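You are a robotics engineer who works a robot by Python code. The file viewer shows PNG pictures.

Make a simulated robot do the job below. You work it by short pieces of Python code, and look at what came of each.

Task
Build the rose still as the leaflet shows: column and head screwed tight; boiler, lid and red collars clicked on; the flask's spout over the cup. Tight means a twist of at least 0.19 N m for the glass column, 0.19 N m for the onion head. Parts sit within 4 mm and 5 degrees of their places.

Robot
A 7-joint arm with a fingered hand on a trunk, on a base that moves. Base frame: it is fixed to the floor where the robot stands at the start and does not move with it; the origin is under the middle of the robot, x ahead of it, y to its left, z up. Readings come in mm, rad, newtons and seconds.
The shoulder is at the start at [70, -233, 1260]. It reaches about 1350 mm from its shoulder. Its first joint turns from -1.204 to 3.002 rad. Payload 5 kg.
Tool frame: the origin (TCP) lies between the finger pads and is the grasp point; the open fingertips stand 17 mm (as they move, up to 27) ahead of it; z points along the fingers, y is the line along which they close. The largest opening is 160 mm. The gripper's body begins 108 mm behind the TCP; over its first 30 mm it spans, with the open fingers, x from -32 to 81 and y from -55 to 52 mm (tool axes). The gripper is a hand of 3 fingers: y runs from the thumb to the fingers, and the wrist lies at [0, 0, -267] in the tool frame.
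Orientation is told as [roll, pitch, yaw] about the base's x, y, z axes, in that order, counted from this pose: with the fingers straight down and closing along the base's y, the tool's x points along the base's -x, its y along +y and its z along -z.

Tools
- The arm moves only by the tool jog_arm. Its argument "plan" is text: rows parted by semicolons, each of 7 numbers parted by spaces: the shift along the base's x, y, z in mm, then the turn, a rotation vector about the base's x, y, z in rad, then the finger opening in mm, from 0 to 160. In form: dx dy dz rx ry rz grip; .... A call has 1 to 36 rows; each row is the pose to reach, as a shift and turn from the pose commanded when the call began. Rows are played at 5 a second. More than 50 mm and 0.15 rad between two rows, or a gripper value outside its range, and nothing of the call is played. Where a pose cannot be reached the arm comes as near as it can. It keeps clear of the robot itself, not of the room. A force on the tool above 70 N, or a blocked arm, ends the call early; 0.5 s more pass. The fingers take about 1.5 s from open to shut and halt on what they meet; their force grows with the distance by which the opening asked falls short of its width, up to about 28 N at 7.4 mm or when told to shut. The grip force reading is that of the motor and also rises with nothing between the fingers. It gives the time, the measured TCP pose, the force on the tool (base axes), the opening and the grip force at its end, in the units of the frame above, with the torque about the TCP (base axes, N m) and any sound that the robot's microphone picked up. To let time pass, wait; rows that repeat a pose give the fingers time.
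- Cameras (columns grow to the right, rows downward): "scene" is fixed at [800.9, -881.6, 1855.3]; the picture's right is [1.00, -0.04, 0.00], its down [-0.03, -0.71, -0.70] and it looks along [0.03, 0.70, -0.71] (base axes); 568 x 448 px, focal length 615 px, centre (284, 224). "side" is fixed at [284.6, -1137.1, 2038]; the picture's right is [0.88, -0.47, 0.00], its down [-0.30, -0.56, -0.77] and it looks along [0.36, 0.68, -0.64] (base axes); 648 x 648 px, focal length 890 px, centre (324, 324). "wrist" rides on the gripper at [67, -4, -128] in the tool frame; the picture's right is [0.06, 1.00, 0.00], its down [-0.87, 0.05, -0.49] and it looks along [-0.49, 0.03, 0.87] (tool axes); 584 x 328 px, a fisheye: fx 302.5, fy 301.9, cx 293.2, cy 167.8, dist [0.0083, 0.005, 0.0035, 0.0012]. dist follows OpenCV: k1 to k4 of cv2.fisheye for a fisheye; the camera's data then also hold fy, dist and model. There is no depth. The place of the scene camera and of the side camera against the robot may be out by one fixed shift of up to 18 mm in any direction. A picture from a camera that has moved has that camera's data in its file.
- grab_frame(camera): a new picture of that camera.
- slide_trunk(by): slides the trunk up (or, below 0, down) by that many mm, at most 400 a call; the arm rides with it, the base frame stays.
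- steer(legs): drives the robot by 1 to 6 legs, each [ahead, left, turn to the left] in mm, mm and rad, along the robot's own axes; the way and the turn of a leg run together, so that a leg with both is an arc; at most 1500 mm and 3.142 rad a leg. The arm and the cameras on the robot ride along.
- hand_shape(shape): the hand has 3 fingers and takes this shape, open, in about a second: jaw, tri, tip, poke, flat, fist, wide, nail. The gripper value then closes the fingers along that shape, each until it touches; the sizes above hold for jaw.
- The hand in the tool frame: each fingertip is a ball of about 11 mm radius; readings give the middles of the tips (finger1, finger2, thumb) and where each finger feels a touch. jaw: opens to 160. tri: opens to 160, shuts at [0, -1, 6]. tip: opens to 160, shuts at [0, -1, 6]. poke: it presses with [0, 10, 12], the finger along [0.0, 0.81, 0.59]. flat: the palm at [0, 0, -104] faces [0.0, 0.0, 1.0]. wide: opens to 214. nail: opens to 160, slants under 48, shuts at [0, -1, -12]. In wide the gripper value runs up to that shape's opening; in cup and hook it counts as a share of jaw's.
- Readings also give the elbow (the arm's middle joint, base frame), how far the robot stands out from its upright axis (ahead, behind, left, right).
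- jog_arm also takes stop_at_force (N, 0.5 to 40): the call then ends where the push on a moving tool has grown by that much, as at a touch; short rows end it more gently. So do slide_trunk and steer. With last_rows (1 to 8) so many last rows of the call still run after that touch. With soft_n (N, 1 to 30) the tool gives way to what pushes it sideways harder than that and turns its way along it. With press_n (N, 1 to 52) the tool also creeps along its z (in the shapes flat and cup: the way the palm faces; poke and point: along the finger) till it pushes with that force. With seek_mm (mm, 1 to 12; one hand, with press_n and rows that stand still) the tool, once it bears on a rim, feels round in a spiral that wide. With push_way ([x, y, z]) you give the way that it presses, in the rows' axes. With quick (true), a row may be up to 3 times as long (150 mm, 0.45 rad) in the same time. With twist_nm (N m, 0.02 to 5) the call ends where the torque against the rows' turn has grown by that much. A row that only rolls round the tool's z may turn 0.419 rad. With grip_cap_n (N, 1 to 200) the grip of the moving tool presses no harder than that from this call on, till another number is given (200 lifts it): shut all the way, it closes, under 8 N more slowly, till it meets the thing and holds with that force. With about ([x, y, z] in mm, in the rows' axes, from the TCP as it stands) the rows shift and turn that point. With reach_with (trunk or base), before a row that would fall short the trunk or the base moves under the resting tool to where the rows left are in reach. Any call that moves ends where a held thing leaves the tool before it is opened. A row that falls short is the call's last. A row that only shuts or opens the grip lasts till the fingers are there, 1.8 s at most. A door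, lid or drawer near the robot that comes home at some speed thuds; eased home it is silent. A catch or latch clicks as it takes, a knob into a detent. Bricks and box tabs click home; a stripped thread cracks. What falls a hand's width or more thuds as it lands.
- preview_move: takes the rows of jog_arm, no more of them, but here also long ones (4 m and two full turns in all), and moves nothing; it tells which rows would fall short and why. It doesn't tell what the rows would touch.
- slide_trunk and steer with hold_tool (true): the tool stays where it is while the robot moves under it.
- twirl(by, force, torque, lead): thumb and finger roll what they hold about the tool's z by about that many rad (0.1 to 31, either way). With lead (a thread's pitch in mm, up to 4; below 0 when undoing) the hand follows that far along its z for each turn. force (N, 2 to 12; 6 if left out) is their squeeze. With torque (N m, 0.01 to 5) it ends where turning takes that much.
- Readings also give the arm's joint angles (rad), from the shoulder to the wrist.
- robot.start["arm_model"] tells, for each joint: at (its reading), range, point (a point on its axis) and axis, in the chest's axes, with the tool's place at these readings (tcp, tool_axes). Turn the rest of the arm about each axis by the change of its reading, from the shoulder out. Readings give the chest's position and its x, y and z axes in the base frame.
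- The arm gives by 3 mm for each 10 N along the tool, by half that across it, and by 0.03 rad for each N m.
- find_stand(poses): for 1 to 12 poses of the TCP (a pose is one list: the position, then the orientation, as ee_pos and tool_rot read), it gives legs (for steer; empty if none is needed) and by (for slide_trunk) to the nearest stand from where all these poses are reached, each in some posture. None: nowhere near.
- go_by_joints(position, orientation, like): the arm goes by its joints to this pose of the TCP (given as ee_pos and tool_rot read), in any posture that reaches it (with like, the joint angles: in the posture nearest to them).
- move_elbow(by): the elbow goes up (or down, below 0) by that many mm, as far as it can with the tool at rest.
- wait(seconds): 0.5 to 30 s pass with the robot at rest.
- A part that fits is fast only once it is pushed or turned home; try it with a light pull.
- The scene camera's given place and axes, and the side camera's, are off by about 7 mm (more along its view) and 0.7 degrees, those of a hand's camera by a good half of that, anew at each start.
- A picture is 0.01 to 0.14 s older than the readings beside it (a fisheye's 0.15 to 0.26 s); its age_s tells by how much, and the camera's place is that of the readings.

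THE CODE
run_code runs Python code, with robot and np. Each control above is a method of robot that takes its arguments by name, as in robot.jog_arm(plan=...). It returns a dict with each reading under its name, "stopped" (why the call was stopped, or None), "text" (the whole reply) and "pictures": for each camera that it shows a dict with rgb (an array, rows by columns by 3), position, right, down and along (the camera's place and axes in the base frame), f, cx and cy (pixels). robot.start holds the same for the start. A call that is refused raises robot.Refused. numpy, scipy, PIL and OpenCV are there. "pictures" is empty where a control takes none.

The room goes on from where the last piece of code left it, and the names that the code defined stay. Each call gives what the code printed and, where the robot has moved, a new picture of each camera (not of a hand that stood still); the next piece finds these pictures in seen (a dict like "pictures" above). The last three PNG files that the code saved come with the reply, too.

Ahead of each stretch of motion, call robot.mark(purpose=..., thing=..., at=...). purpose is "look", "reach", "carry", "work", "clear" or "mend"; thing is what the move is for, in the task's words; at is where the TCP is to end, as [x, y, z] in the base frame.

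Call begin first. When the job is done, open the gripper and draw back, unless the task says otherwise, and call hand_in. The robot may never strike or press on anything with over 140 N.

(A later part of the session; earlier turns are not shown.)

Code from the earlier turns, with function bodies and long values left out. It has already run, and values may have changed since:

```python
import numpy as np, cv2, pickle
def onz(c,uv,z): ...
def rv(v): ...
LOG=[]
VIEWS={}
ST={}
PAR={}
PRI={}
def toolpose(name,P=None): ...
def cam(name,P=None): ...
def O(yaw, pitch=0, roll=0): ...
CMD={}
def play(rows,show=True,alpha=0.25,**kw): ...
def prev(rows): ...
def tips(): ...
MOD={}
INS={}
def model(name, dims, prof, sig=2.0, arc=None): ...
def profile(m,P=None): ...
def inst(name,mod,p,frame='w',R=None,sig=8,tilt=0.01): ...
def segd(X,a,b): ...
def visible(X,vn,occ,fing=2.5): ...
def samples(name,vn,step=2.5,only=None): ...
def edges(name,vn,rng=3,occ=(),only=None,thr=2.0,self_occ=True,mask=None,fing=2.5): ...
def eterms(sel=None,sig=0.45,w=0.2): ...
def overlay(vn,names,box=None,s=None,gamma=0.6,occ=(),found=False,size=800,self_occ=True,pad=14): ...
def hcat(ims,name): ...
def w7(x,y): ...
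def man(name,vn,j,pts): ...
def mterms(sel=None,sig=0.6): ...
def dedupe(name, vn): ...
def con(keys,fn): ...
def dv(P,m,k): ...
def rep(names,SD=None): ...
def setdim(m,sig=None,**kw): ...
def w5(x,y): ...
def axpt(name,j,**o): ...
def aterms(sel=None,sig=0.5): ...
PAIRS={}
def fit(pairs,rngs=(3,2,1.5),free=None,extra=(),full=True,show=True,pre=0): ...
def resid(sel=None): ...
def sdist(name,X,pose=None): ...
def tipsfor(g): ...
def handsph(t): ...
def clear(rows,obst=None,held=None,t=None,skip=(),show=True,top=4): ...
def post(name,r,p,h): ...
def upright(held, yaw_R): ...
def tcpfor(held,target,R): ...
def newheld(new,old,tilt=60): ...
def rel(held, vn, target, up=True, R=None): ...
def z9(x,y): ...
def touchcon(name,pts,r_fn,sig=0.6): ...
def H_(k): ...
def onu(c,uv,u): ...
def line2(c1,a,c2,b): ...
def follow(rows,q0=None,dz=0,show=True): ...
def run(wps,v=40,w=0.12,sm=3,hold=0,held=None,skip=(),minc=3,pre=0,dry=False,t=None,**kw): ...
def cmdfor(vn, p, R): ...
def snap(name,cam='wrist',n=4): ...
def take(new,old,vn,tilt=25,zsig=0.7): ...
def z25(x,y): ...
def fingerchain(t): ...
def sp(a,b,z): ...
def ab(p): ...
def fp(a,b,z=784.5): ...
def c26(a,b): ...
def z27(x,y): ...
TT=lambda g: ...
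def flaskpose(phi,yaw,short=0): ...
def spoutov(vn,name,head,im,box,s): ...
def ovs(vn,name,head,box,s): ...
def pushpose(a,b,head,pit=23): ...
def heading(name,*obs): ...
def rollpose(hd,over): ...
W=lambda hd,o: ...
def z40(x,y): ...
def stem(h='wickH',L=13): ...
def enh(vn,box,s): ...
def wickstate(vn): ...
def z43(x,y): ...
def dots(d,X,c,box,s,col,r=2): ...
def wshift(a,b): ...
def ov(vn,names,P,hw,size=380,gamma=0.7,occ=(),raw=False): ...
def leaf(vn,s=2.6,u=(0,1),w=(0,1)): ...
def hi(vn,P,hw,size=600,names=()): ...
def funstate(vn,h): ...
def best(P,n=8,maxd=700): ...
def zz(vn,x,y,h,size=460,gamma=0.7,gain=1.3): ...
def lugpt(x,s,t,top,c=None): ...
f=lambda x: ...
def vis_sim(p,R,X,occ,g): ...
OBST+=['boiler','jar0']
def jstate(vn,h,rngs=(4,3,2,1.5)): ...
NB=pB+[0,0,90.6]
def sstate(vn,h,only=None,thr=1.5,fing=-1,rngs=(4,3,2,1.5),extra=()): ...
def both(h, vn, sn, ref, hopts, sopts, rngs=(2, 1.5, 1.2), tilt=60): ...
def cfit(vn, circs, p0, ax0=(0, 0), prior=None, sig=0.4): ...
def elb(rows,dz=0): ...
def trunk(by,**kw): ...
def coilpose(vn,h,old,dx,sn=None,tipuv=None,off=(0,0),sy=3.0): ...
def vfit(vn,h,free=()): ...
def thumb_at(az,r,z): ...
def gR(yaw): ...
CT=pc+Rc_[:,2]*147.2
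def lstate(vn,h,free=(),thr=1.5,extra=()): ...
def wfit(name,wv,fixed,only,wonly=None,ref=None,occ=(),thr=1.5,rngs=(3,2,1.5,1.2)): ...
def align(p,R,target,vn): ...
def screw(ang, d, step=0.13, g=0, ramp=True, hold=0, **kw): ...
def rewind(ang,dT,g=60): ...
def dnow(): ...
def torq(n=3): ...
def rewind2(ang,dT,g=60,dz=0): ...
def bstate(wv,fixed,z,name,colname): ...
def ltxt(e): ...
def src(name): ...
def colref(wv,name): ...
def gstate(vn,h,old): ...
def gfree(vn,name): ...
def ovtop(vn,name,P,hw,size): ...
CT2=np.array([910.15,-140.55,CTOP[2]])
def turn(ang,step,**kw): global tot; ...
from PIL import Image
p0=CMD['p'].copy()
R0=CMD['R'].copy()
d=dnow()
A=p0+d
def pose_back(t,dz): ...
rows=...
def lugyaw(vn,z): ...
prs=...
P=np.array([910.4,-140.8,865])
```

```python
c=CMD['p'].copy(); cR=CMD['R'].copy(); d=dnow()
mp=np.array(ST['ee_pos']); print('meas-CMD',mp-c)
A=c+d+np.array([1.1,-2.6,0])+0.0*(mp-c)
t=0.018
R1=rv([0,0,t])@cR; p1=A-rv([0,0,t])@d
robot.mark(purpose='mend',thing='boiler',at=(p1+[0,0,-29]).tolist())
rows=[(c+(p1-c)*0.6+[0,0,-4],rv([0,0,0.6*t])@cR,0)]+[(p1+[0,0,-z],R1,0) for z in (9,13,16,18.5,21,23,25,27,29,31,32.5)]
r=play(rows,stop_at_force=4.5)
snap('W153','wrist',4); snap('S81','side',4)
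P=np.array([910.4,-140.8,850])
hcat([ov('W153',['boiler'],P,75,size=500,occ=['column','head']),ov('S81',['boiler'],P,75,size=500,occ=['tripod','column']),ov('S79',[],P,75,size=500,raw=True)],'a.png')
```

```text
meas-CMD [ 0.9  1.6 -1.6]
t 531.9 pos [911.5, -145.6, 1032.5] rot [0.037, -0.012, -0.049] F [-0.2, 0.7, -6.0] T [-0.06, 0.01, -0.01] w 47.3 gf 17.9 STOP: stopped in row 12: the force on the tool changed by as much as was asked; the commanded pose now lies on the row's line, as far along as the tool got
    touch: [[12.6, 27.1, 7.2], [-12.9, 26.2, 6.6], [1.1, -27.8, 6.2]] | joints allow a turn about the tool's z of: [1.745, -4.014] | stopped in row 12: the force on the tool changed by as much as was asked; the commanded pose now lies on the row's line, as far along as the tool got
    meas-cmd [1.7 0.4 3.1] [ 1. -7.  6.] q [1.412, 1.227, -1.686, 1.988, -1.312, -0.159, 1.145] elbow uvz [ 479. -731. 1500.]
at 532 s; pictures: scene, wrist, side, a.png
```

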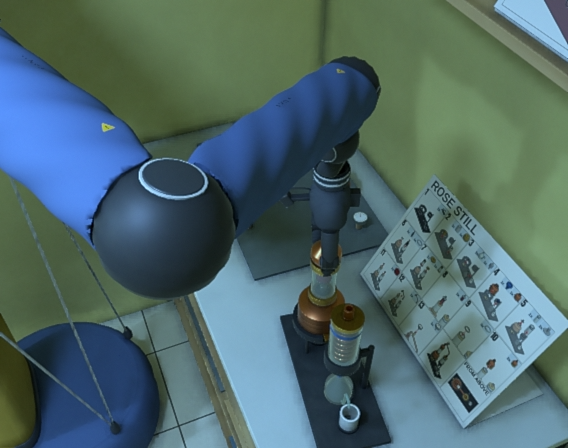

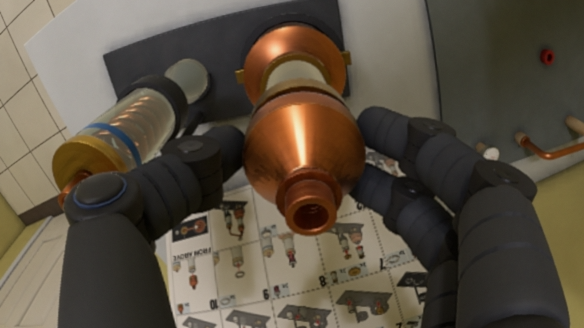

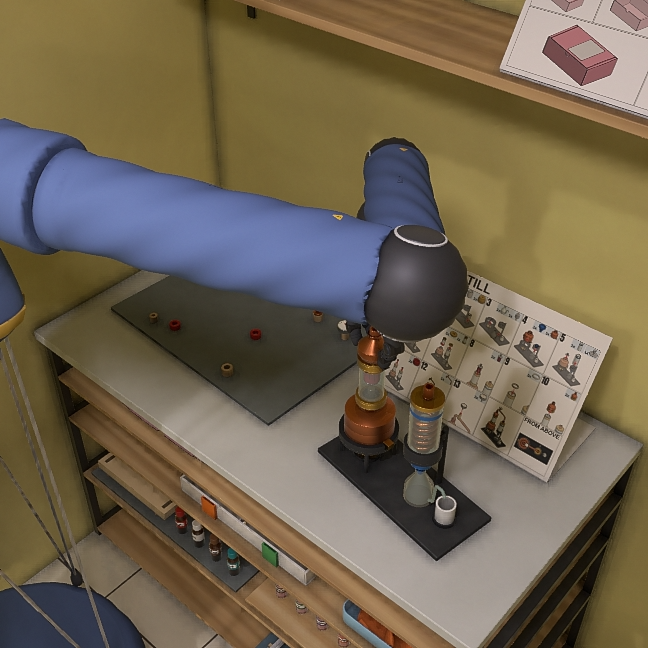

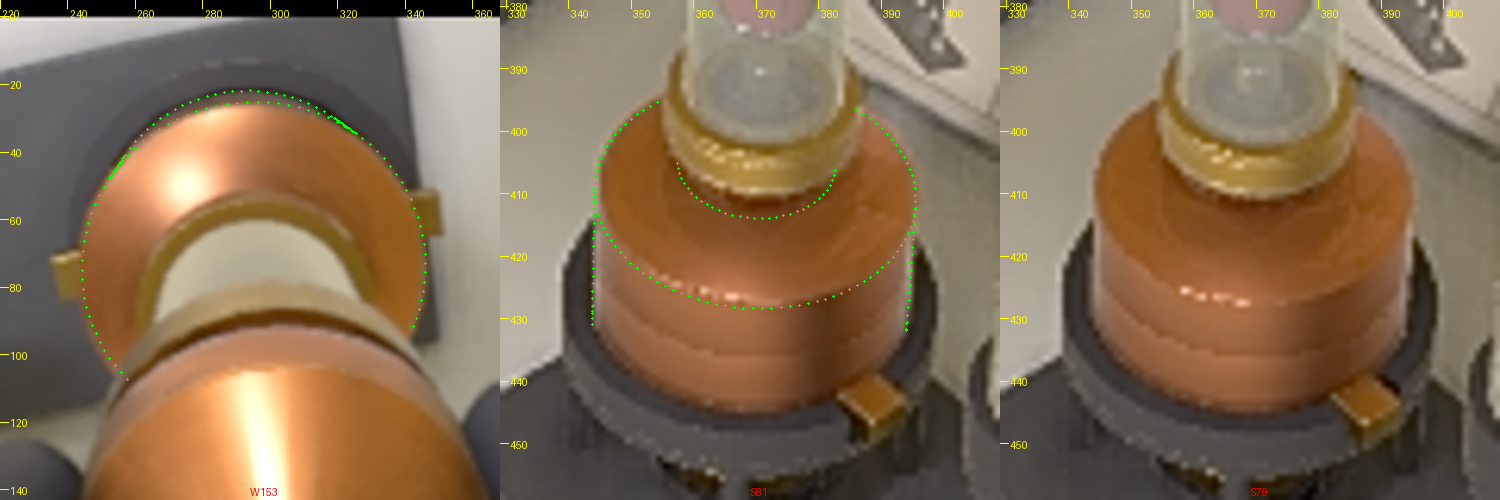

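```python
Bc=np.array([NB[0],NB[1],861.]); Rb=O(-20,40)@rv([-0.015,0,0]); pb=Bc-Rb@np.array([0,0.3,5.5])
c=CMD['p'].copy(); cR=CMD['R'].copy()
save=dict(CMD); CMD['p']=c+[0,0,-2]; CMD['g']=76
for wps in ([(c+[-14,3,-4],O(-8,14),80),(c+[-22,6,-25],O(-15,30),88),(pb+[-6,2,95],Rb,100),(pb+[0,0,45],Rb,112,25),(pb+[0,0,2],Rb,112,16)],
            [(c+[-10,1,-2],O(-8,18),80),(c+[-12,4,-28],O(-15,35),88),(pb+[-2,1,95],Rb,100),(pb+[0,0,45],Rb,112,25),(pb+[0,0,2],Rb,112,16)]):
    rows=run(wps,dry=True,w=0.11)
    b=clear(rows,top=7)
    print(prev(rows))
CMD.update(save)
```

```text
clear: [('head', (6.8, 'f1c', 0)), ('boiler', (8.8, 'thc', 12)), ('tripod', (12.3, 'f1c', 13)), ('column', (17.2, 'f2c', 5))]
joint margin (0.2, 5, 7) err 0.0 q [ 0.7  1.1 -1.4  2.  -0.8 -1.3  1.2] shelf (122, 0)
14 rows
clear: [('head', (6.8, 'f1c', 0)), ('boiler', (8.8, 'thc', 12)), ('tripod', (12.3, 'f1c', 13)), ('column', (17.2, 'f2c', 5)), ('basket', (21.2, 'f2c', 5)), ('leg0', (34.2, 'f1c', 13)), ('sieve', (34.9, 'f1c', 9))]
every row is in reach
fingertips at the last pose, as now bent (base frame): [[910.0, -105.0, 854.0], [932.0, -114.0, 873.0], [897.0, -175.0, 864.0]]
clear: [('head', (6.8, 'f1c', 0)), ('boiler', (8.8, 'thc', 12)), ('tripod', (12.3, 'f1c', 13)), ('column', (17.3, 'f2c', 5))]
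joint margin (0.21, 5, 7) err 0.0 q [ 0.7  1.1 -1.4  2.  -0.8 -1.3  1.2] shelf (122, 0)
14 rows
clear: [('head', (6.8, 'f1c', 0)), ('boiler', (8.8, 'thc', 12)), ('tripod', (12.3, 'f1c', 13)), ('column', (17.3, 'f2c', 5)), ('basket', (22.3, 'f1c', 4)), ('leg0', (34.2, 'f1c', 13)), ('sieve', (34.7, 'f1c', 9))]
every row is in reach
fingertips at the last pose, as now bent (base frame): [[910.0, -105.0, 854.0], [932.0, -114.0, 873.0], [897.0, -175.0, 864.0]]
at 532 s; pictures: scene, wrist, side
```

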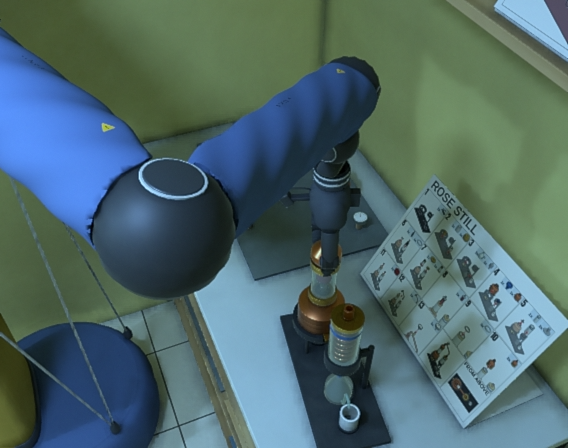

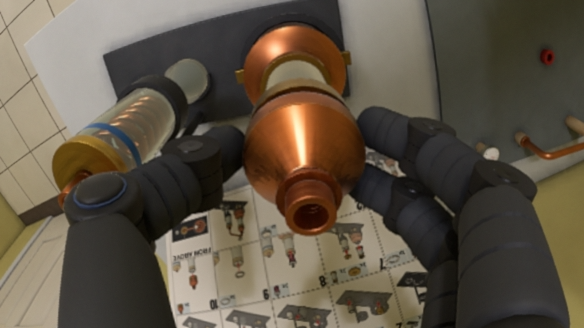

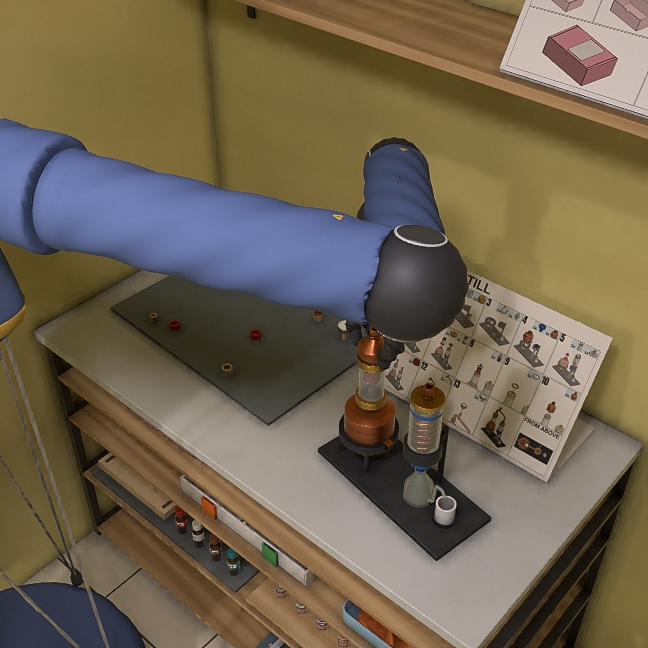

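```python
c=CMD['p'].copy(); cR=CMD['R'].copy()
robot.mark(purpose='mend',thing='boiler',at=pb.tolist())
r=play([(c+[-0.5,0.5,-1.5],cR,0),(c+[-0.8,1.0,-2.8],cR,0),(c+[-0.8,1.0,-2.8],cR,76)])
if abs(r['contact_force'][2])<3 and not r['stopped']:
    c=CMD['p'].copy()
    r=run([(c+[-10,1,-2],O(-8,18),82),(c+[-12,4,-28],O(-15,35),90),(pb+[-2,1,95],Rb,100),(pb+[0,0,45],Rb,112,25),(pb+[0,0,2],Rb,112,16)],w=0.11,hold=2)
snap('W154','wrist',4); snap('S82','side',4)
print(tips())
```

```text
t 533.5 pos [909.1, -143.8, 1029.1] rot [0.036, -0.013, -0.051] F [-1.2, -0.2, -0.4] T [0.03, -0.01, -0.02] w 75.8 gf 0.0  
    joints allow a turn about the tool's z of: [1.745, -4.014]
    meas-cmd [-1.6  0.8 -0.6] [-1. -1. -2.] q [1.405, 1.225, -1.686, 1.986, -1.306, -0.164, 1.145] elbow uvz [ 480. -732. 1493.]
clear: [('head', (8.0, 'f1c', 0)), ('boiler', (8.8, 'thc', 12)), ('tripod', (12.3, 'f1c', 13)), ('column', (18.2, 'f2c', 5))]
joint margin (0.22, 5, 7) err 0.0 q [ 0.6  1.1 -1.3  2.  -0.8 -1.3  1.1] shelf (122, 0)
t 536.7 pos [905.6, -140.3, 865.8] rot [0.014, -0.698, -0.354] F [-0.4, 0.5, 0.5] T [-0.01, 0.02, 0.01] w 109.6 gf 0.1  
    mean force: [-0.14, 0.25, -0.02] | joints allow a turn about the tool's z of: [4.887, -4.887]
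    meas-cmd [-1.3 -0.3 -1.4] [-1.  0. -6.] q [1.127, 1.052, -1.937, 2.026, -0.888, -1.211, 1.503] elbow uvz [ 529. -684. 1391.]
[[ 14.6  65.8   5.7]
 [-14.5  65.7   6. ]
 [  0.4 -66.8   5. ]]
at 537 s; pictures: scene, wrist, side
```

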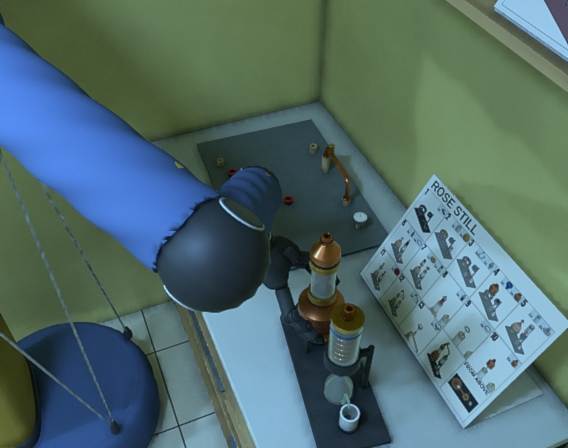

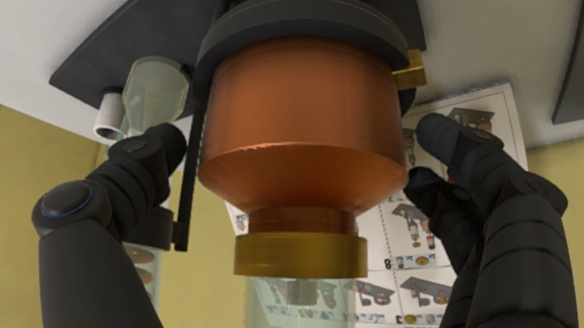

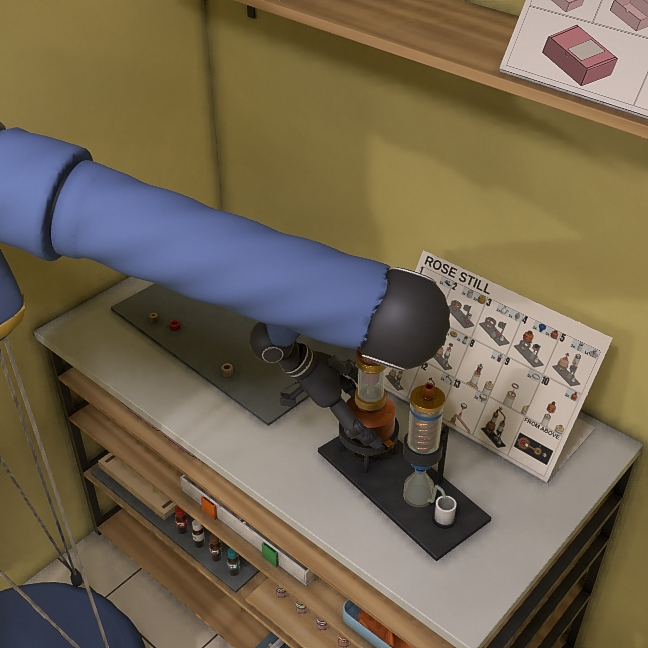

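```python
prs=[('boiler','W154',dict(thr=1.5,only=[1,2,3],occ=['tripod','column'],fing=1)),('tripod','W154',dict(thr=1.0,only=[1,2],occ=['boiler'],fing=1)),('column','W154',dict(thr=1.5,only=[0,1,2],occ=['boiler'],fing=1))]
fit(prs,rngs=(6,4,3,2,1.5),full=False,free=['v:W154'],show=False)
print(PAR['v:W154'].round(2).tolist()); resid(lambda a,b:b=='W154')
tp,tR=toolpose('W154'); print('true tcp',tp.round(1),'axis in tool',(tR.T@(np.array([NB[0],NB[1],861.])-tp)).round(2))
print('wanted',pb.round(1))
ov('W154',['boiler','tripod','column'],np.array([905,-140,865.]),75,size=700).save('a.png')
```

```text
[1.07, 0.13, -0.36, -0.16, 1.18, 0.03]
boiler/W154 n89/188 0.87; tripod/W154 n86/108 0.63; column/W154 n138/141 0.49; 
true tcp [ 906.9 -141.1  864.9] axis in tool [0.1 1.4 5. ]
wanted [ 906.9 -140.   865.2]
at 537 s; pictures: a.png
```

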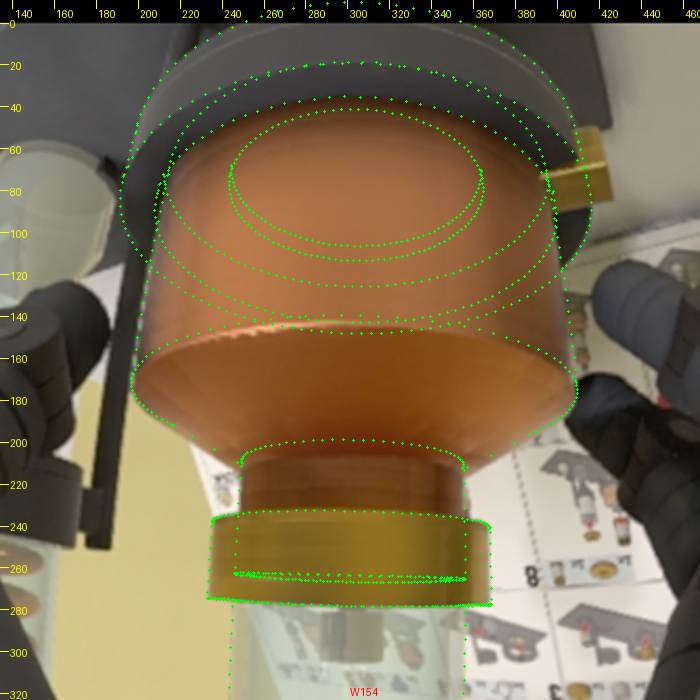

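```python
c=CMD['p']+CMD['R']@np.array([0,1.0,0]); cR=CMD['R'].copy()
robot.mark(purpose='work',thing='boiler',at=(c+[0,0,-3]).tolist())
r=play([(c,cR,100),(c,cR,0)],grip_cap_n=20)
c=CMD['p'].copy(); cR=CMD['R'].copy()
r=play([(c+[0,0,-1.5*k],cR,0) for k in range(1,9)],stop_at_force=12)
```

```text
t 538.8 pos [907.4, -141.0, 866.8] rot [0.016, -0.698, -0.356] F [2.4, -2.0, -0.4] T [0.01, -0.02, -0.02] w 86.1 gf 20.6  
    touch: [[12.8, 45.3, 8.2], [-14.1, 44.9, 5.6], [-1.2, -48.3, 5.9]] | joints allow a turn about the tool's z of: [4.887, -4.887]
    meas-cmd [ 0.1 -2.  -0.4] [ 1. -0. -6.] q [1.129, 1.052, -1.937, 2.025, -0.885, -1.21, 1.501] elbow uvz [ 529. -684. 1391.]
t 540.2 pos [907.3, -140.6, 866.7] rot [0.014, -0.698, -0.356] F [-1.6, -0.5, 2.3] T [-0.04, 0.04, -0.03] w 85.6 gf 20.1 STOP: stopped in row 4: the force on the tool changed by as much as was asked; the commanded pose now lies on the row's line, as far along as the tool got
    touch: [[13.7, 44.1, 7.2], [-14.2, 44.4, 5.2], [-1.3, -48.1, 5.8]] | joints allow a turn about the tool's z of: [4.887, -4.887] | heard: snap | stopped in row 4: the force on the tool changed by as much as was asked; the commanded pose now lies on the row's line, as far along as the tool got
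    meas-cmd [ 0.  -1.6 11.5] [-1.  0. -8.] q [1.124, 1.051, -1.93, 2.023, -0.892, -1.21, 1.504] elbow uvz [ 529. -686. 1388.]
at 540 s; pictures: scene, wrist, side
```

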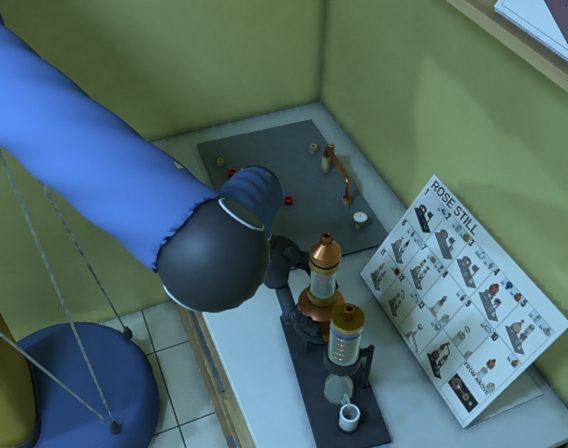

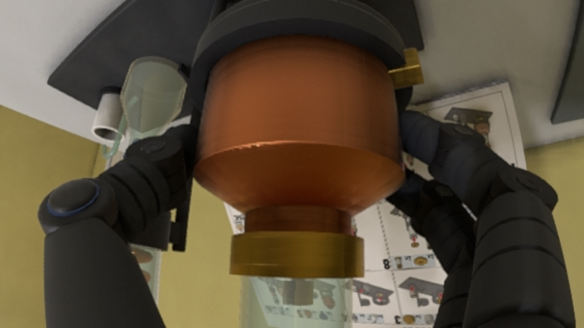

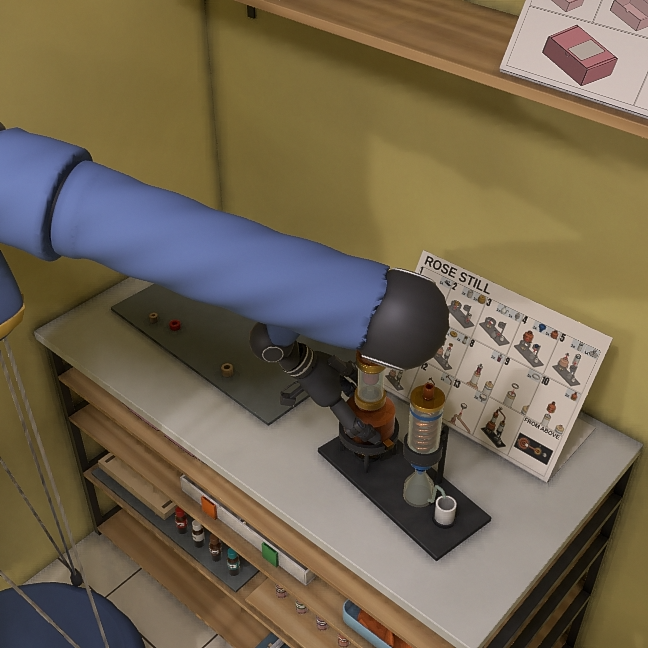

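```python
c=CMD['p'].copy(); cR=CMD['R'].copy()
robot.mark(purpose='work',thing='boiler',at=(c+[0,0,3]).tolist())
r=play([(c+[0,0,z],cR,0) for z in (1.2,2.4,3.4,3.4)])
print(src('best'))
for n in ('col1','col2'):
    print(n,best(PAR['i:'+n][:3],8))
```

```text
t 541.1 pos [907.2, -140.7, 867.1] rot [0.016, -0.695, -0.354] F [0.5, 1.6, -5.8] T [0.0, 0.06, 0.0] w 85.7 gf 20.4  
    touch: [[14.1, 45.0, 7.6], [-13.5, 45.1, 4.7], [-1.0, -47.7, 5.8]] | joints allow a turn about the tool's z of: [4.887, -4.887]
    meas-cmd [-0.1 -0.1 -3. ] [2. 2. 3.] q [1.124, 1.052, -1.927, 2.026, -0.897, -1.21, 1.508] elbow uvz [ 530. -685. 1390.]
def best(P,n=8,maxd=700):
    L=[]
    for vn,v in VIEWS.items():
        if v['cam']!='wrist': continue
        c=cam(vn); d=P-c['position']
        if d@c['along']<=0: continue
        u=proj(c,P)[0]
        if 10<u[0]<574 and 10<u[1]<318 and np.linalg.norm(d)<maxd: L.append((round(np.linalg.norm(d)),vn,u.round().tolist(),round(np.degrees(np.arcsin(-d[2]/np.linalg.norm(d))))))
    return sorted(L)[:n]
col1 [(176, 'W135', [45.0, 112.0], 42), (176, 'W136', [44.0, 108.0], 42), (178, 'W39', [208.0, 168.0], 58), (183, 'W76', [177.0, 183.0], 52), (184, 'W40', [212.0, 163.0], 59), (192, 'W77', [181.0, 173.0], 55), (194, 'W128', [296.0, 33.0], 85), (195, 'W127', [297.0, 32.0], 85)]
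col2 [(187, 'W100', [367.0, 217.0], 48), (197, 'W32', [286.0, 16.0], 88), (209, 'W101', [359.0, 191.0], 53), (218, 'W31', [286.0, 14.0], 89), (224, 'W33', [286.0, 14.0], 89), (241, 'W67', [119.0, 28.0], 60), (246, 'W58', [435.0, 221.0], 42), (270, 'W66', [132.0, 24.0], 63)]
at 541 s; pictures: scene, wrist, side
```

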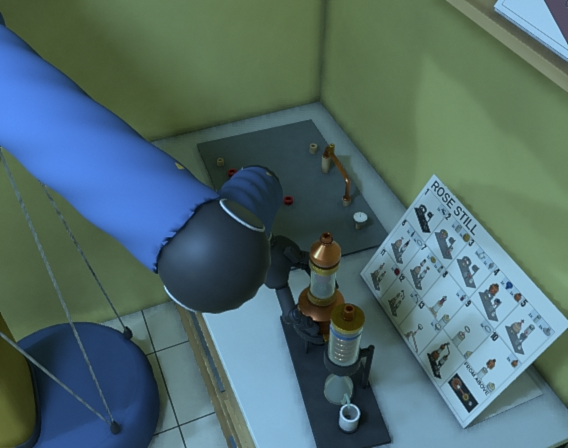

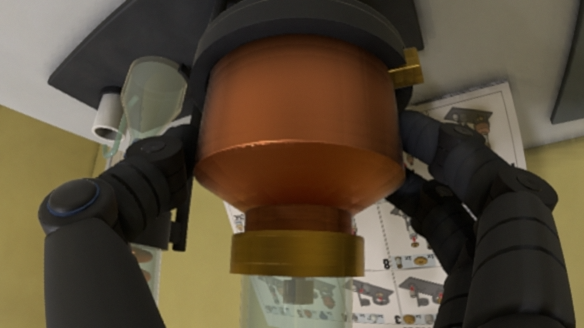

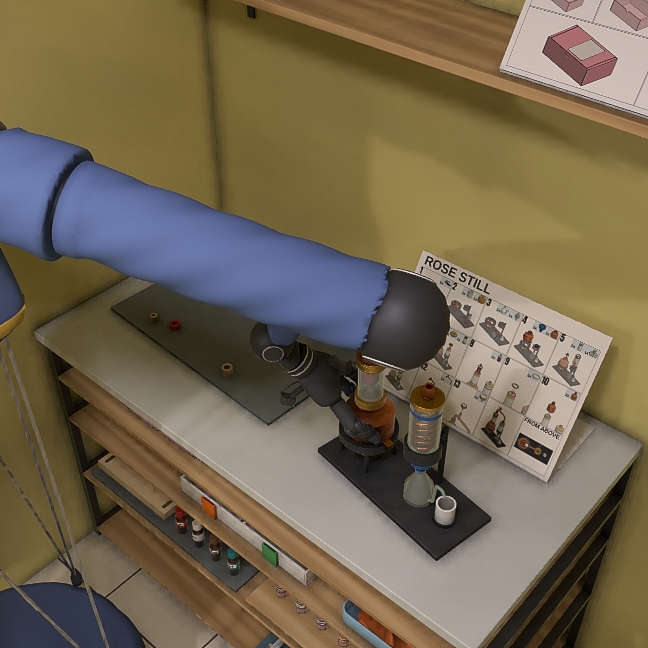

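```python
c2=CMD['p'].copy()
r=play([(c2+[0,0,1.6],cR,0)]*2)
snap('W155','wrist',2)
P1=PAR['i:col1'][:3]+[0,0,6]; P2=PAR['i:col2'][:3]+[0,0,6]
hcat([ov(v,[],P1,20,size=380,raw=True,gamma=0.6) for v in ('W135','W39','W76','W128')]+[ov('W100',[],P2,20,size=380,raw=True,gamma=0.6)],'a.png')
print(best(CT,8)); print(best(CT2+[0,0,66],8))
```

```text
t 541.6 pos [907.2, -140.8, 867.3] rot [0.016, -0.694, -0.354] F [-0.3, 2.5, -10.3] T [0.04, 0.05, -0.03] w 85.7 gf 20.1  
    touch: [[14.4, 45.2, 7.0], [-13.7, 45.8, 5.1], [-0.3, -48.9, 5.0]] | joints allow a turn about the tool's z of: [4.887, -4.887]
    meas-cmd [-0.1 -0.2 -4.4] [3. 3. 3.] q [1.124, 1.052, -1.927, 2.028, -0.899, -1.21, 1.51] elbow uvz [ 530. -685. 1390.]
[(94, 'W74', [320.0, 250.0], 44), (114, 'W73', [312.0, 196.0], 54), (119, 'W105', [308.0, 186.0], 56), (121, 'W104', [306.0, 183.0], 57), (128, 'W103', [305.0, 171.0], 59), (131, 'W88', [315.0, 163.0], 61), (135, 'W89', [314.0, 162.0], 62), (161, 'W102', [299.0, 137.0], 66)]
[(79, 'W119', [326.0, 316.0], 30), (81, 'W121', [331.0, 308.0], 31), (82, 'W141', [310.0, 274.0], 40), (83, 'W114', [315.0, 294.0], 35), (83, 'W115', [317.0, 298.0], 34), (83, 'W117', [322.0, 297.0], 34), (83, 'W139', [312.0, 275.0], 40), (83, 'W140', [311.0, 276.0], 39)]
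at 542 s; pictures: scene, wrist, side, a.png
```

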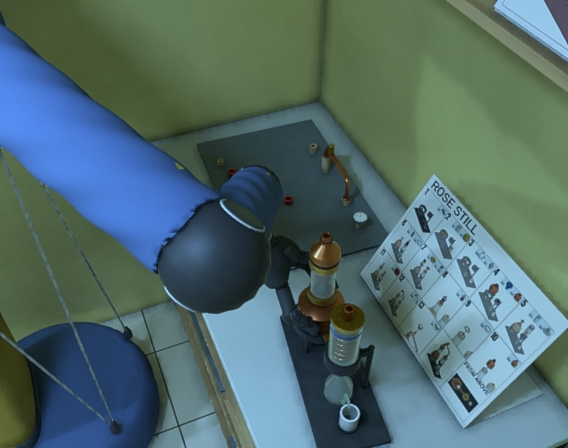

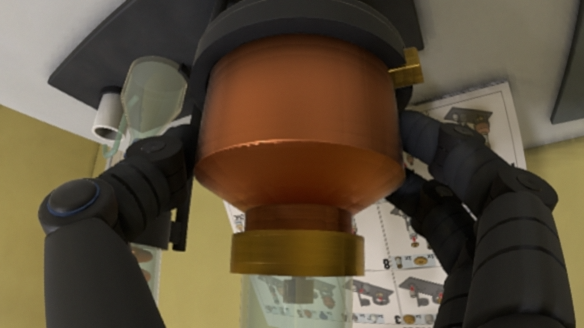

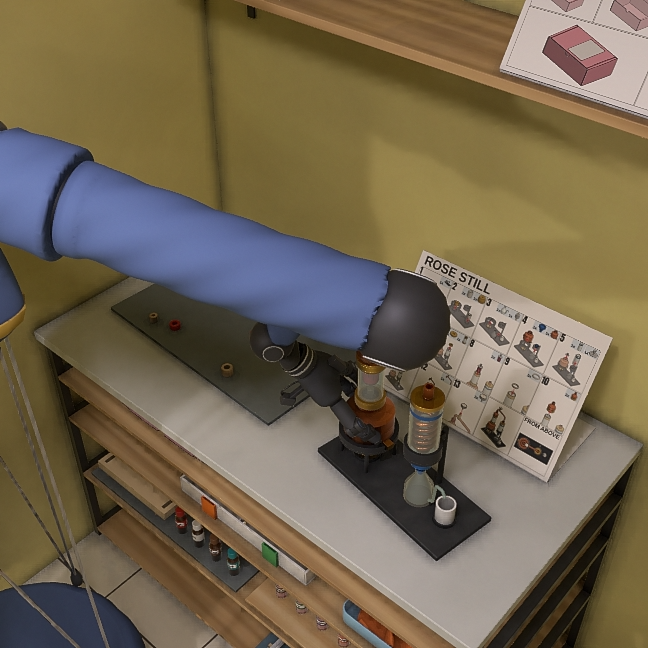

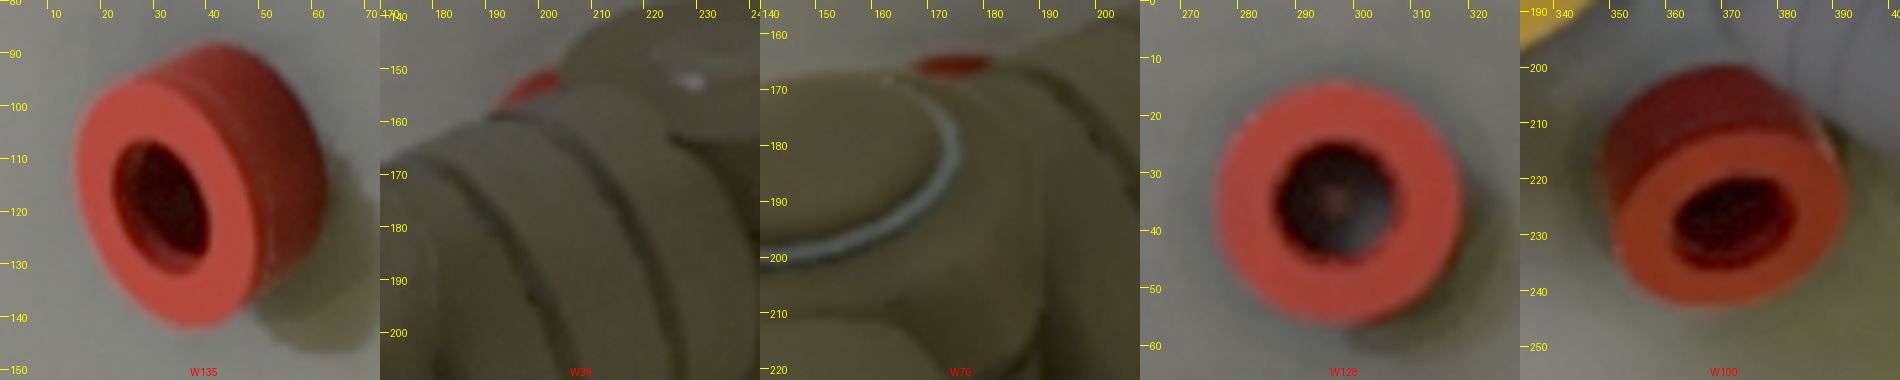

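```python
robot.mark(purpose='clear',thing='boiler',at=(c+[0,0,0]).tolist())
r=play([(c+[0,0,0.5],cR,0),(c+[0,0,0.3],cR,112)])
print(np.round(profile('burner'),1).tolist()); print(np.round(profile('lid'),1).tolist()); print(np.round(profile('sieve'),1).tolist()); print(np.round(profile('coil'),1).tolist())
for i,r in enumerate(LOG):
    if r.get('ee_pos') is not None and r['ee_pos'][2]<800 and r['ee_pos'][1]>100:
        t=[l for l in r['text'].split('\n') if l.startswith('touch')]
        print(i,r['clock'],r.get('shape'),r['ee_pos'],r['tool_rot'][:2],r['contact_force'][2],'w',r['gripper_width'],r['gripper_force'],r['fingertips'],t)
```

```text
t 543.1 pos [905.5, -138.1, 865.4] rot [0.017, -0.698, -0.355] F [-0.7, 0.0, 0.0] T [0.0, -0.01, -0.01] w 109.5 gf 0.1  
    joints allow a turn about the tool's z of: [4.887, -4.887]
    meas-cmd [-1.8  2.5 -1.6] [ 2. -1.  3.] q [1.121, 1.051, -1.927, 2.025, -0.89, -1.211, 1.503] elbow uvz [ 529. -683. 1388.]
[[0.0, 0.0], [23.7, 0.0], [24.0, 13.9], [20.0, 28.3], [4.0, 28.3], [4.0, 13.3], [0.0, 13.3]]
[[9.4, 0.0], [24.0, 0.0], [24.0, 8.0], [29.3, 8.0], [29.3, 13.8], [9.4, 13.8], [9.4, 0.0]]
[[0.0, 0.0], [19.8, 0.0], [19.8, 1.8], [2.9, 1.8], [2.9, 13.7], [6.5, 13.7], [6.5, 23.6], [0.0, 23.6]]
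[[0.0, -18.0], [4.0, -18.0], [4.0, 0.0], [11.0, 0.0], [11.0, 3.0], [4.0, 3.0], [20.7, 11.0], [20.7, 102.0], [8.7, 106.0], [8.7, 120.0], [8.7, 147.2], [5.9, 147.2], [5.9, 132.2], [0.0, 132.2]]
6 16.1 jaw [755.4, 554.0, 790.1] [-0.001, -0.351] 0.3 w 60.2 0.0 [[15.1, 40.5, 5.5], [-14.7, 39.8, 6.1], [-0.5, -41.7, 4.7]] []
7 17.8 jaw [755.4, 554.1, 790.2] [-0.001, -0.351] 0.5 w 28.3 7.6 [[14.5, 21.3, 7.5], [-14.6, 26.4, 6.8], [-0.3, -29.2, 5.5]] ['touch: [[9.6, 14.8, 8.9], -, [-2.5, -18.3, 5.9]]']
17 46.1 jaw [888.6, 581.9, 793.0] [0.001, 0.0] -0.5 w 54.5 0.0 [[15.2, 37.9, 5.7], [-15.2, 37.5, 6.4], [-0.1, -39.0, 5.4]] []
18 48.0 jaw [889.0, 581.6, 793.2] [0.001, -0.002] 0.2 w 32.9 14.1 [[14.9, 27.7, 5.8], [-14.5, 26.1, 6.3], [-0.2, -27.1, 4.0]] ['touch: [[11.8, 19.4, 8.6], [-11.8, 20.0, 8.5], [0.0, -18.5, 7.1]]']
21 53.5 jaw [887.9, 595.7, 787.8] [0.029, 0.003] 0.2 w 63.5 0.1 [[14.5, 41.8, 5.7], [-15.0, 42.0, 7.7], [-0.2, -43.6, 4.1]] []
22 55.1 jaw [888.3, 594.6, 780.6] [0.027, 0.003] -0.3 w 63.2 0.0 [[14.5, 41.8, 5.7], [-15.0, 42.0, 7.7], [-0.2, -43.6, 4.1]] []
23 57.3 jaw [888.2, 594.6, 780.8] [0.027, 0.003] 0.4 w 39.0 9.1 [[14.8, 30.4, 6.3], [-15.1, 28.6, 5.4], [0.0, -31.7, 5.3]] ['touch: [[10.0, 23.1, 5.9], [-10.8, 23.6, 6.6], [-1.2, -21.7, 4.3]]']
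51 128.1 tip [682.6, 436.1, 790.7] [0.062, 0.004] -0.5 w 22.4 0.0 [[14.9, 22.2, 7.0], [-15.5, 21.0, 8.1], [-0.4, -22.7, 5.0]] []
52 130.0 tip [682.8, 436.0, 790.7] [0.062, 0.004] 0.0 w 4.9 4.3 [[14.7, 10.6, 6.1], [-15.2, 8.9, 5.6], [1.0, -14.3, 3.4]] ['touch: [[7.5, 6.7, 5.3], [-6.8, 6.3, 6.2], [-0.1, -4.3, 5.6]]']
53 131.5 tip [683.3, 437.1, 797.9] [0.062, 0.004] 0.1 w 4.9 4.4 [[14.7, 10.6, 6.1], [-15.2, 8.9, 5.6], [1.0, -14.3, 3.4]] ['touch: [[7.1, 6.9, 5.2], [-6.7, 5.8, 6.3], [-0.3, -3.4, 5.2]]']
94 217.4 tip [739.4, 465.1, 786.2] [0.05, -0.003] 0.5 w 18.9 0.1 [[14.9, 18.7, 6.6], [-14.6, 19.6, 5.8], [-0.6, -20.4, 4.3]] []
95 219.4 tip [739.3, 465.3, 786.2] [0.05, -0.003] -0.3 w 0.0 1.9 [[15.3, 10.0, 6.7], [-14.7, 10.5, 7.0], [-0.1, -12.1, 4.6]] ['touch: [[5.7, 6.0, 7.4], [-6.3, 7.3, 6.0], [-0.4, -0.8, 6.0]]']
96 220.7 tip [739.2, 464.5, 797.8] [0.05, -0.003] -0.7 w 0.0 2.4 [[15.0, 8.0, 6.2], [-15.5, 8.5, 6.5], [-0.4, -10.8, 5.4]] ['touch: [[6.0, 6.2, 5.8], [-6.6, 7.1, 5.7], [0.2, -1.0, 6.1]]']
114 270.1 nail [825.3, 549.2, 767.9] [-0.02, -0.001] 0.5 w 40.7 0.1 [[15.7, 31.3, -12.1], [-14.5, 30.3, -11.2], [-0.7, -32.0, -12.2]] []
115 272.3 nail [823.3, 550.5, 758.9] [-0.017, -0.002] 2.0 w 39.7 0.0 [[15.5, 30.2, -12.6], [-15.0, 30.3, -11.5], [-0.7, -32.0, -12.2]] ['touch: [[17.4, 24.2, -1.8], [-14.0, 24.0, -0.8], -]']
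116 273.2 nail [824.1, 549.2, 758.3] [0.002, 0.002] 2.0 w 40.0 0.1 [[14.5, 31.1, -11.8], [-14.7, 31.5, -12.3], [-0.7, -32.0, -12.2]] ['touch: [[13.6, 23.8, -0.9], [-18.1, 25.2, -0.8], -]']
117 274.7 nail [822.8, 550.7, 757.7] [0.0, 0.002] 2.9 w 29.1 5.6 [[14.6, 24.7, -11.9], [-14.9, 24.9, -12.0], [0.1, -27.1, -13.7]] ['touch: [[11.1, 17.6, -1.0], [-10.9, 17.2, -2.2], [0.6, -19.4, -7.3]]']
118 276.6 nail [822.2, 549.2, 792.9] [0.0, 0.002] -0.6 w 28.0 4.6 [[14.9, 23.5, -11.8], [-15.2, 24.5, -12.2], [0.2, -27.0, -12.8]] ['touch: [[8.8, 16.9, -2.2], [-9.1, 18.4, -1.7], [-1.2, -19.3, -4.0]]']
127 294.5 tip [816.4, 233.5, 786.4] [0.027, -0.003] 0.3 w 73.2 0.0 [[14.9, 46.2, 6.3], [-15.6, 46.0, 5.0], [0.5, -50.3, 5.2]] []
128 295.7 tip [818.5, 232.5, 779.1] [0.021, -0.003] 1.7 w 72.1 0.2 [[14.9, 46.2, 6.3], [-15.6, 46.0, 5.0], [-0.4, -48.1, 5.1]] ['touch: [-, -, [3.6, -53.6, 18.3]]']
129 297.6 tip [818.7, 233.0, 779.1] [0.022, -0.003] 2.2 w 48.4 13.7 [[14.8, 35.0, 6.4], [-14.9, 34.3, 6.0], [-0.3, -36.4, 4.7]] ['touch: [[11.4, 28.5, 5.8], [-12.2, 26.2, 5.7], [1.4, -28.7, 5.6]]']
186 448.1 nail [665.0, 517.2, 768.7] [0.013, 0.002] -0.5 w 37.3 0.0 [[14.8, 28.8, -11.7], [-14.9, 29.8, -12.4], [0.4, -30.2, -14.2]] []
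187 450.5 nail [665.8, 517.7, 760.0] [0.013, 0.001] 0.5 w 37.2 0.1 [[14.8, 28.8, -11.7], [-14.9, 29.8, -12.4], [-0.1, -31.7, -12.5]] ['touch: [-, -, [-0.7, -31.3, -0.8]]']
188 451.3 nail [666.2, 517.1, 758.1] [0.013, 0.001] 2.1 w 37.2 0.0 [[14.8, 28.8, -11.7], [-14.9, 29.8, -12.4], [-0.1, -31.7, -12.5]] ['touch: [-, [-14.9, 22.5, -0.9], [0.5, -30.7, -2.0]]']
189 452.3 nail [666.5, 517.6, 758.0] [0.009, -0.006] 2.5 w 29.9 5.1 [[14.7, 24.2, -11.5], [-14.4, 24.4, -12.1], [0.2, -27.4, -13.9]] ['touch: [[12.1, 19.1, -2.0], [-9.2, 17.3, -3.1], [1.6, -18.5, -6.9]]']
190 453.9 nail [665.7, 517.6, 788.1] [0.01, -0.007] -0.8 w 29.0 5.3 [[14.7, 24.2, -11.5], [-14.6, 23.4, -11.9], [0.1, -27.0, -13.3]] ['touch: [[10.0, 18.4, -2.2], [-8.7, 16.8, -2.7], [1.8, -19.3, -3.0]]']
198 473.5 tip [943.2, 129.6, 796.6] [0.024, -0.005] -0.6 w 66.0 0.1 [[14.3, 43.9, 6.2], [-15.0, 43.6, 6.2], [-0.2, -45.0, 5.7]] []
199 475.0 tip [942.4, 130.1, 797.2] [0.024, -0.005] 0.1 w 48.8 11.9 [[14.9, 35.3, 6.3], [-15.5, 36.1, 6.4], [0.1, -35.6, 5.4]] ['touch: [[11.8, 26.9, 6.8], [-12.7, 28.9, 6.9], [-2.1, -27.1, 5.6]]']
at 543 s; pictures: scene, wrist, side
```

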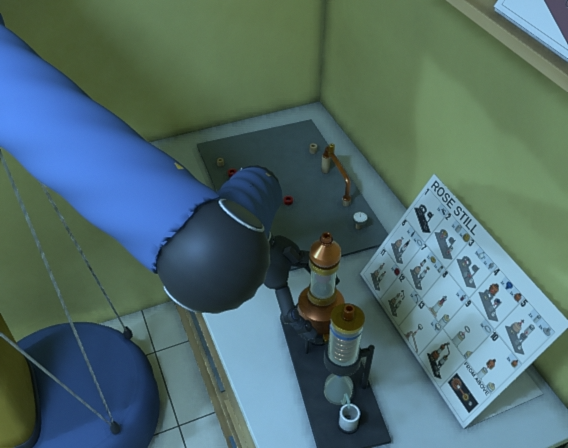

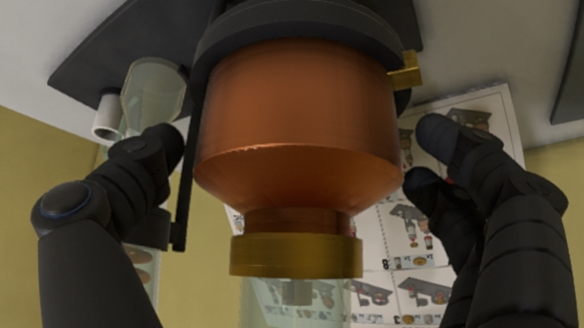

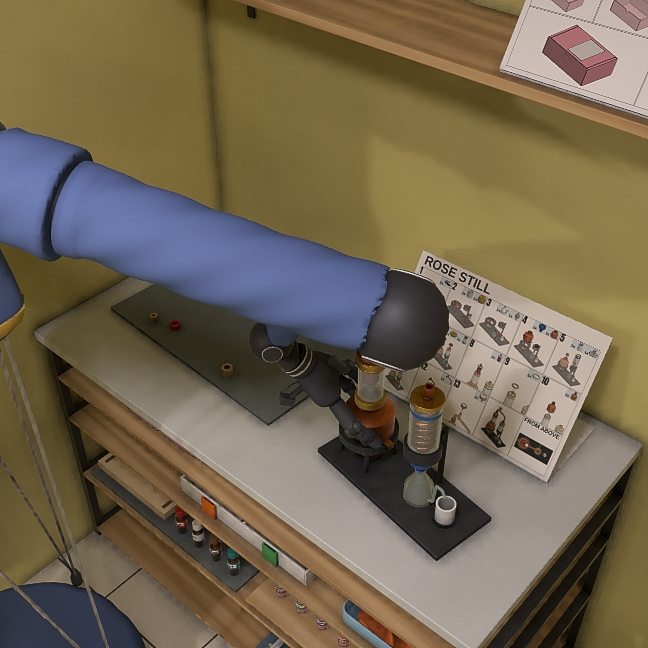

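```python
print(src('model')); print(src('tipsfor')); print(src('fingerchain')); print(src('setdim'))
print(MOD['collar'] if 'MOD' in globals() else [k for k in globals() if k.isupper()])
b=clear([(CMD['p'],CMD['R'],160)],t=tipsfor(160),top=6)
print([k for k in PAIRS if k[0] in('col1','col2')])
hcat([ov(v,['coil'],CT+[0,0,-10],28,size=380,gamma=0.6,occ=['lid']) for v in ('W105','W102')]+[ov('W136',[],PAR['i:ring2'][:3],45,size=380,raw=True)],'a.png')
Image.fromarray(VIEWS['W136']['rgb']).resize((1168,656),Image.LANCZOS).save('w.png')
```

```text
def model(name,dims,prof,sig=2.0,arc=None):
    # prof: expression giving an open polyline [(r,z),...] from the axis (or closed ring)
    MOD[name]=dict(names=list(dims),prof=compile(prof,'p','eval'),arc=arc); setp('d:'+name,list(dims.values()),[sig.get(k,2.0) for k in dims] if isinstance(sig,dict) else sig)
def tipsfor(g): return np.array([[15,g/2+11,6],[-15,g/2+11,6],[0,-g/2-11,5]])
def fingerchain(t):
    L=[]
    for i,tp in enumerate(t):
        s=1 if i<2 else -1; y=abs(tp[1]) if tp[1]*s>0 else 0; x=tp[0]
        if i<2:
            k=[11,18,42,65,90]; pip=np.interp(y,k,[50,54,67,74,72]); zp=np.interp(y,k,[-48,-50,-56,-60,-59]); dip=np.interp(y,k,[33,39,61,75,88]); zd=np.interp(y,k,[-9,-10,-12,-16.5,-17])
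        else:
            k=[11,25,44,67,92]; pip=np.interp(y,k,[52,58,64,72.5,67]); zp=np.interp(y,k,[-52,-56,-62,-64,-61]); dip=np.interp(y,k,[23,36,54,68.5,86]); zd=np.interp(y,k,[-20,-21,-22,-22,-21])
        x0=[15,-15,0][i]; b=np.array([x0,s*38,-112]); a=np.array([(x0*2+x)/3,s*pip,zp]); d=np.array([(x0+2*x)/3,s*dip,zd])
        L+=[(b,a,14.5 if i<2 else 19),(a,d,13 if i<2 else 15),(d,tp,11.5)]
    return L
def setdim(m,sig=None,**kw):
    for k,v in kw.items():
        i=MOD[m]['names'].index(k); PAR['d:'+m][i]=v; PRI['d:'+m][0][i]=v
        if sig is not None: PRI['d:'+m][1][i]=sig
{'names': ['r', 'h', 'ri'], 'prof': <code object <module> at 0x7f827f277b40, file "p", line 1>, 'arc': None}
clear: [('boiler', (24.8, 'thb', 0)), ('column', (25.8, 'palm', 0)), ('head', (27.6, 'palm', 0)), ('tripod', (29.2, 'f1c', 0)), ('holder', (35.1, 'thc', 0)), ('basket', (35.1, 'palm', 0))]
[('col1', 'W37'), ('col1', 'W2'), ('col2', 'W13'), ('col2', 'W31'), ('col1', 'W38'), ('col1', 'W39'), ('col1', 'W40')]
at 543 s; pictures: a.png, w.png
```

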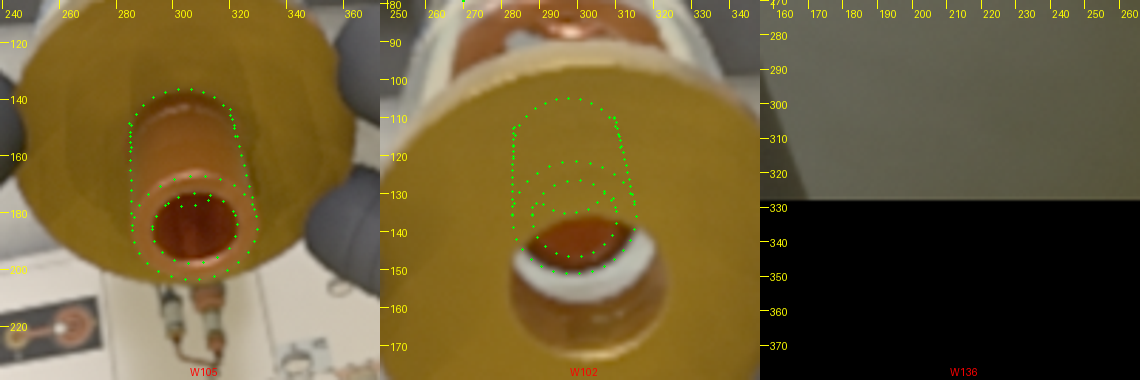

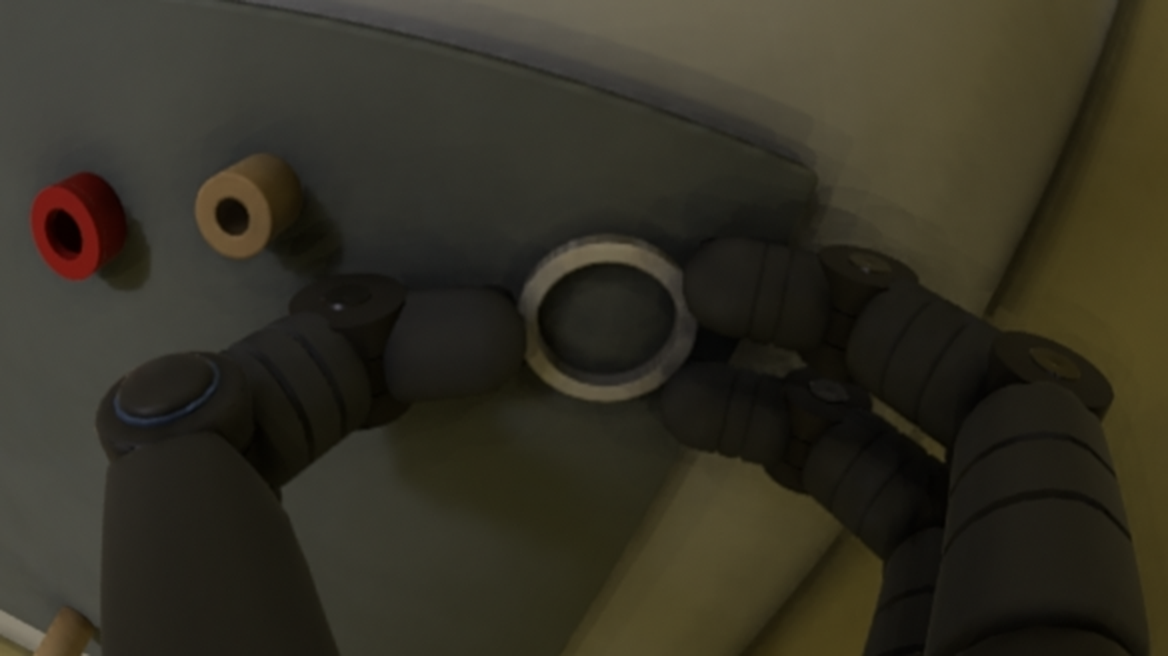

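```python
model('collar2',dict(r=12.4,h=11.0,ri=6.5,t=2.2),'[(9.4,0),(r,0),(r,h),(ri,h),(ri,h-t),(9.4,h-t),(9.4,0)]',sig=1.5)
for n in ('col1','col2'):
    p=PAR['i:'+n][:3].copy(); inst(n+'b','collar2',p,sig=4)
    PRI['i:'+n+'b'][1][2]=0.5
prs=[('col1b',v,dict(thr=1.5,only=[1,2,3],fing=0)) for v in ('W135','W136','W128','W127')]+[('col2b',v,dict(thr=1.5,only=[1,2,3],fing=1)) for v in ('W100','W32','W31')]
fit(prs,rngs=(5,3,2,1.5),full=False,free=['i:col1b','i:col2b','d:collar2']+['v:'+v for v in ('W135','W136','W128','W127','W100','W32','W31')],show=False)
print(PAR['d:collar2'].round(2).tolist(),PAR['i:col1b'].round(2).tolist(),PAR['i:col2b'].round(2).tolist()); resid(lambda a,b:a in('col1b','col2b'))
P1=PAR['i:col1b'][:3]+[0,0,6]; P2=PAR['i:col2b'][:3]+[0,0,6]
hcat([ov(v,['col1b'],P1,20,size=380,gamma=0.6) for v in ('W135','W136','W128')]+[ov(v,['col2b'],P2,20,size=380,gamma=0.6) for v in ('W100','W32')],'a.png')
```

```text
[12.36, 11.61, 6.62, 2.2] [717.44, 393.83, 760.93, 0.0, -0.0] [865.47, 277.75, 761.19, 0.0, 0.0]
col1b/W135 n105/120 0.23; col1b/W136 n106/120 0.23; col1b/W128 n71/102 0.30; col1b/W127 n67/102 0.33; col2b/W100 n88/99 0.21; col2b/W32 n59/59 0.34; col2b/W31 n54/54 0.28;
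at 543 s; pictures: a.png
```

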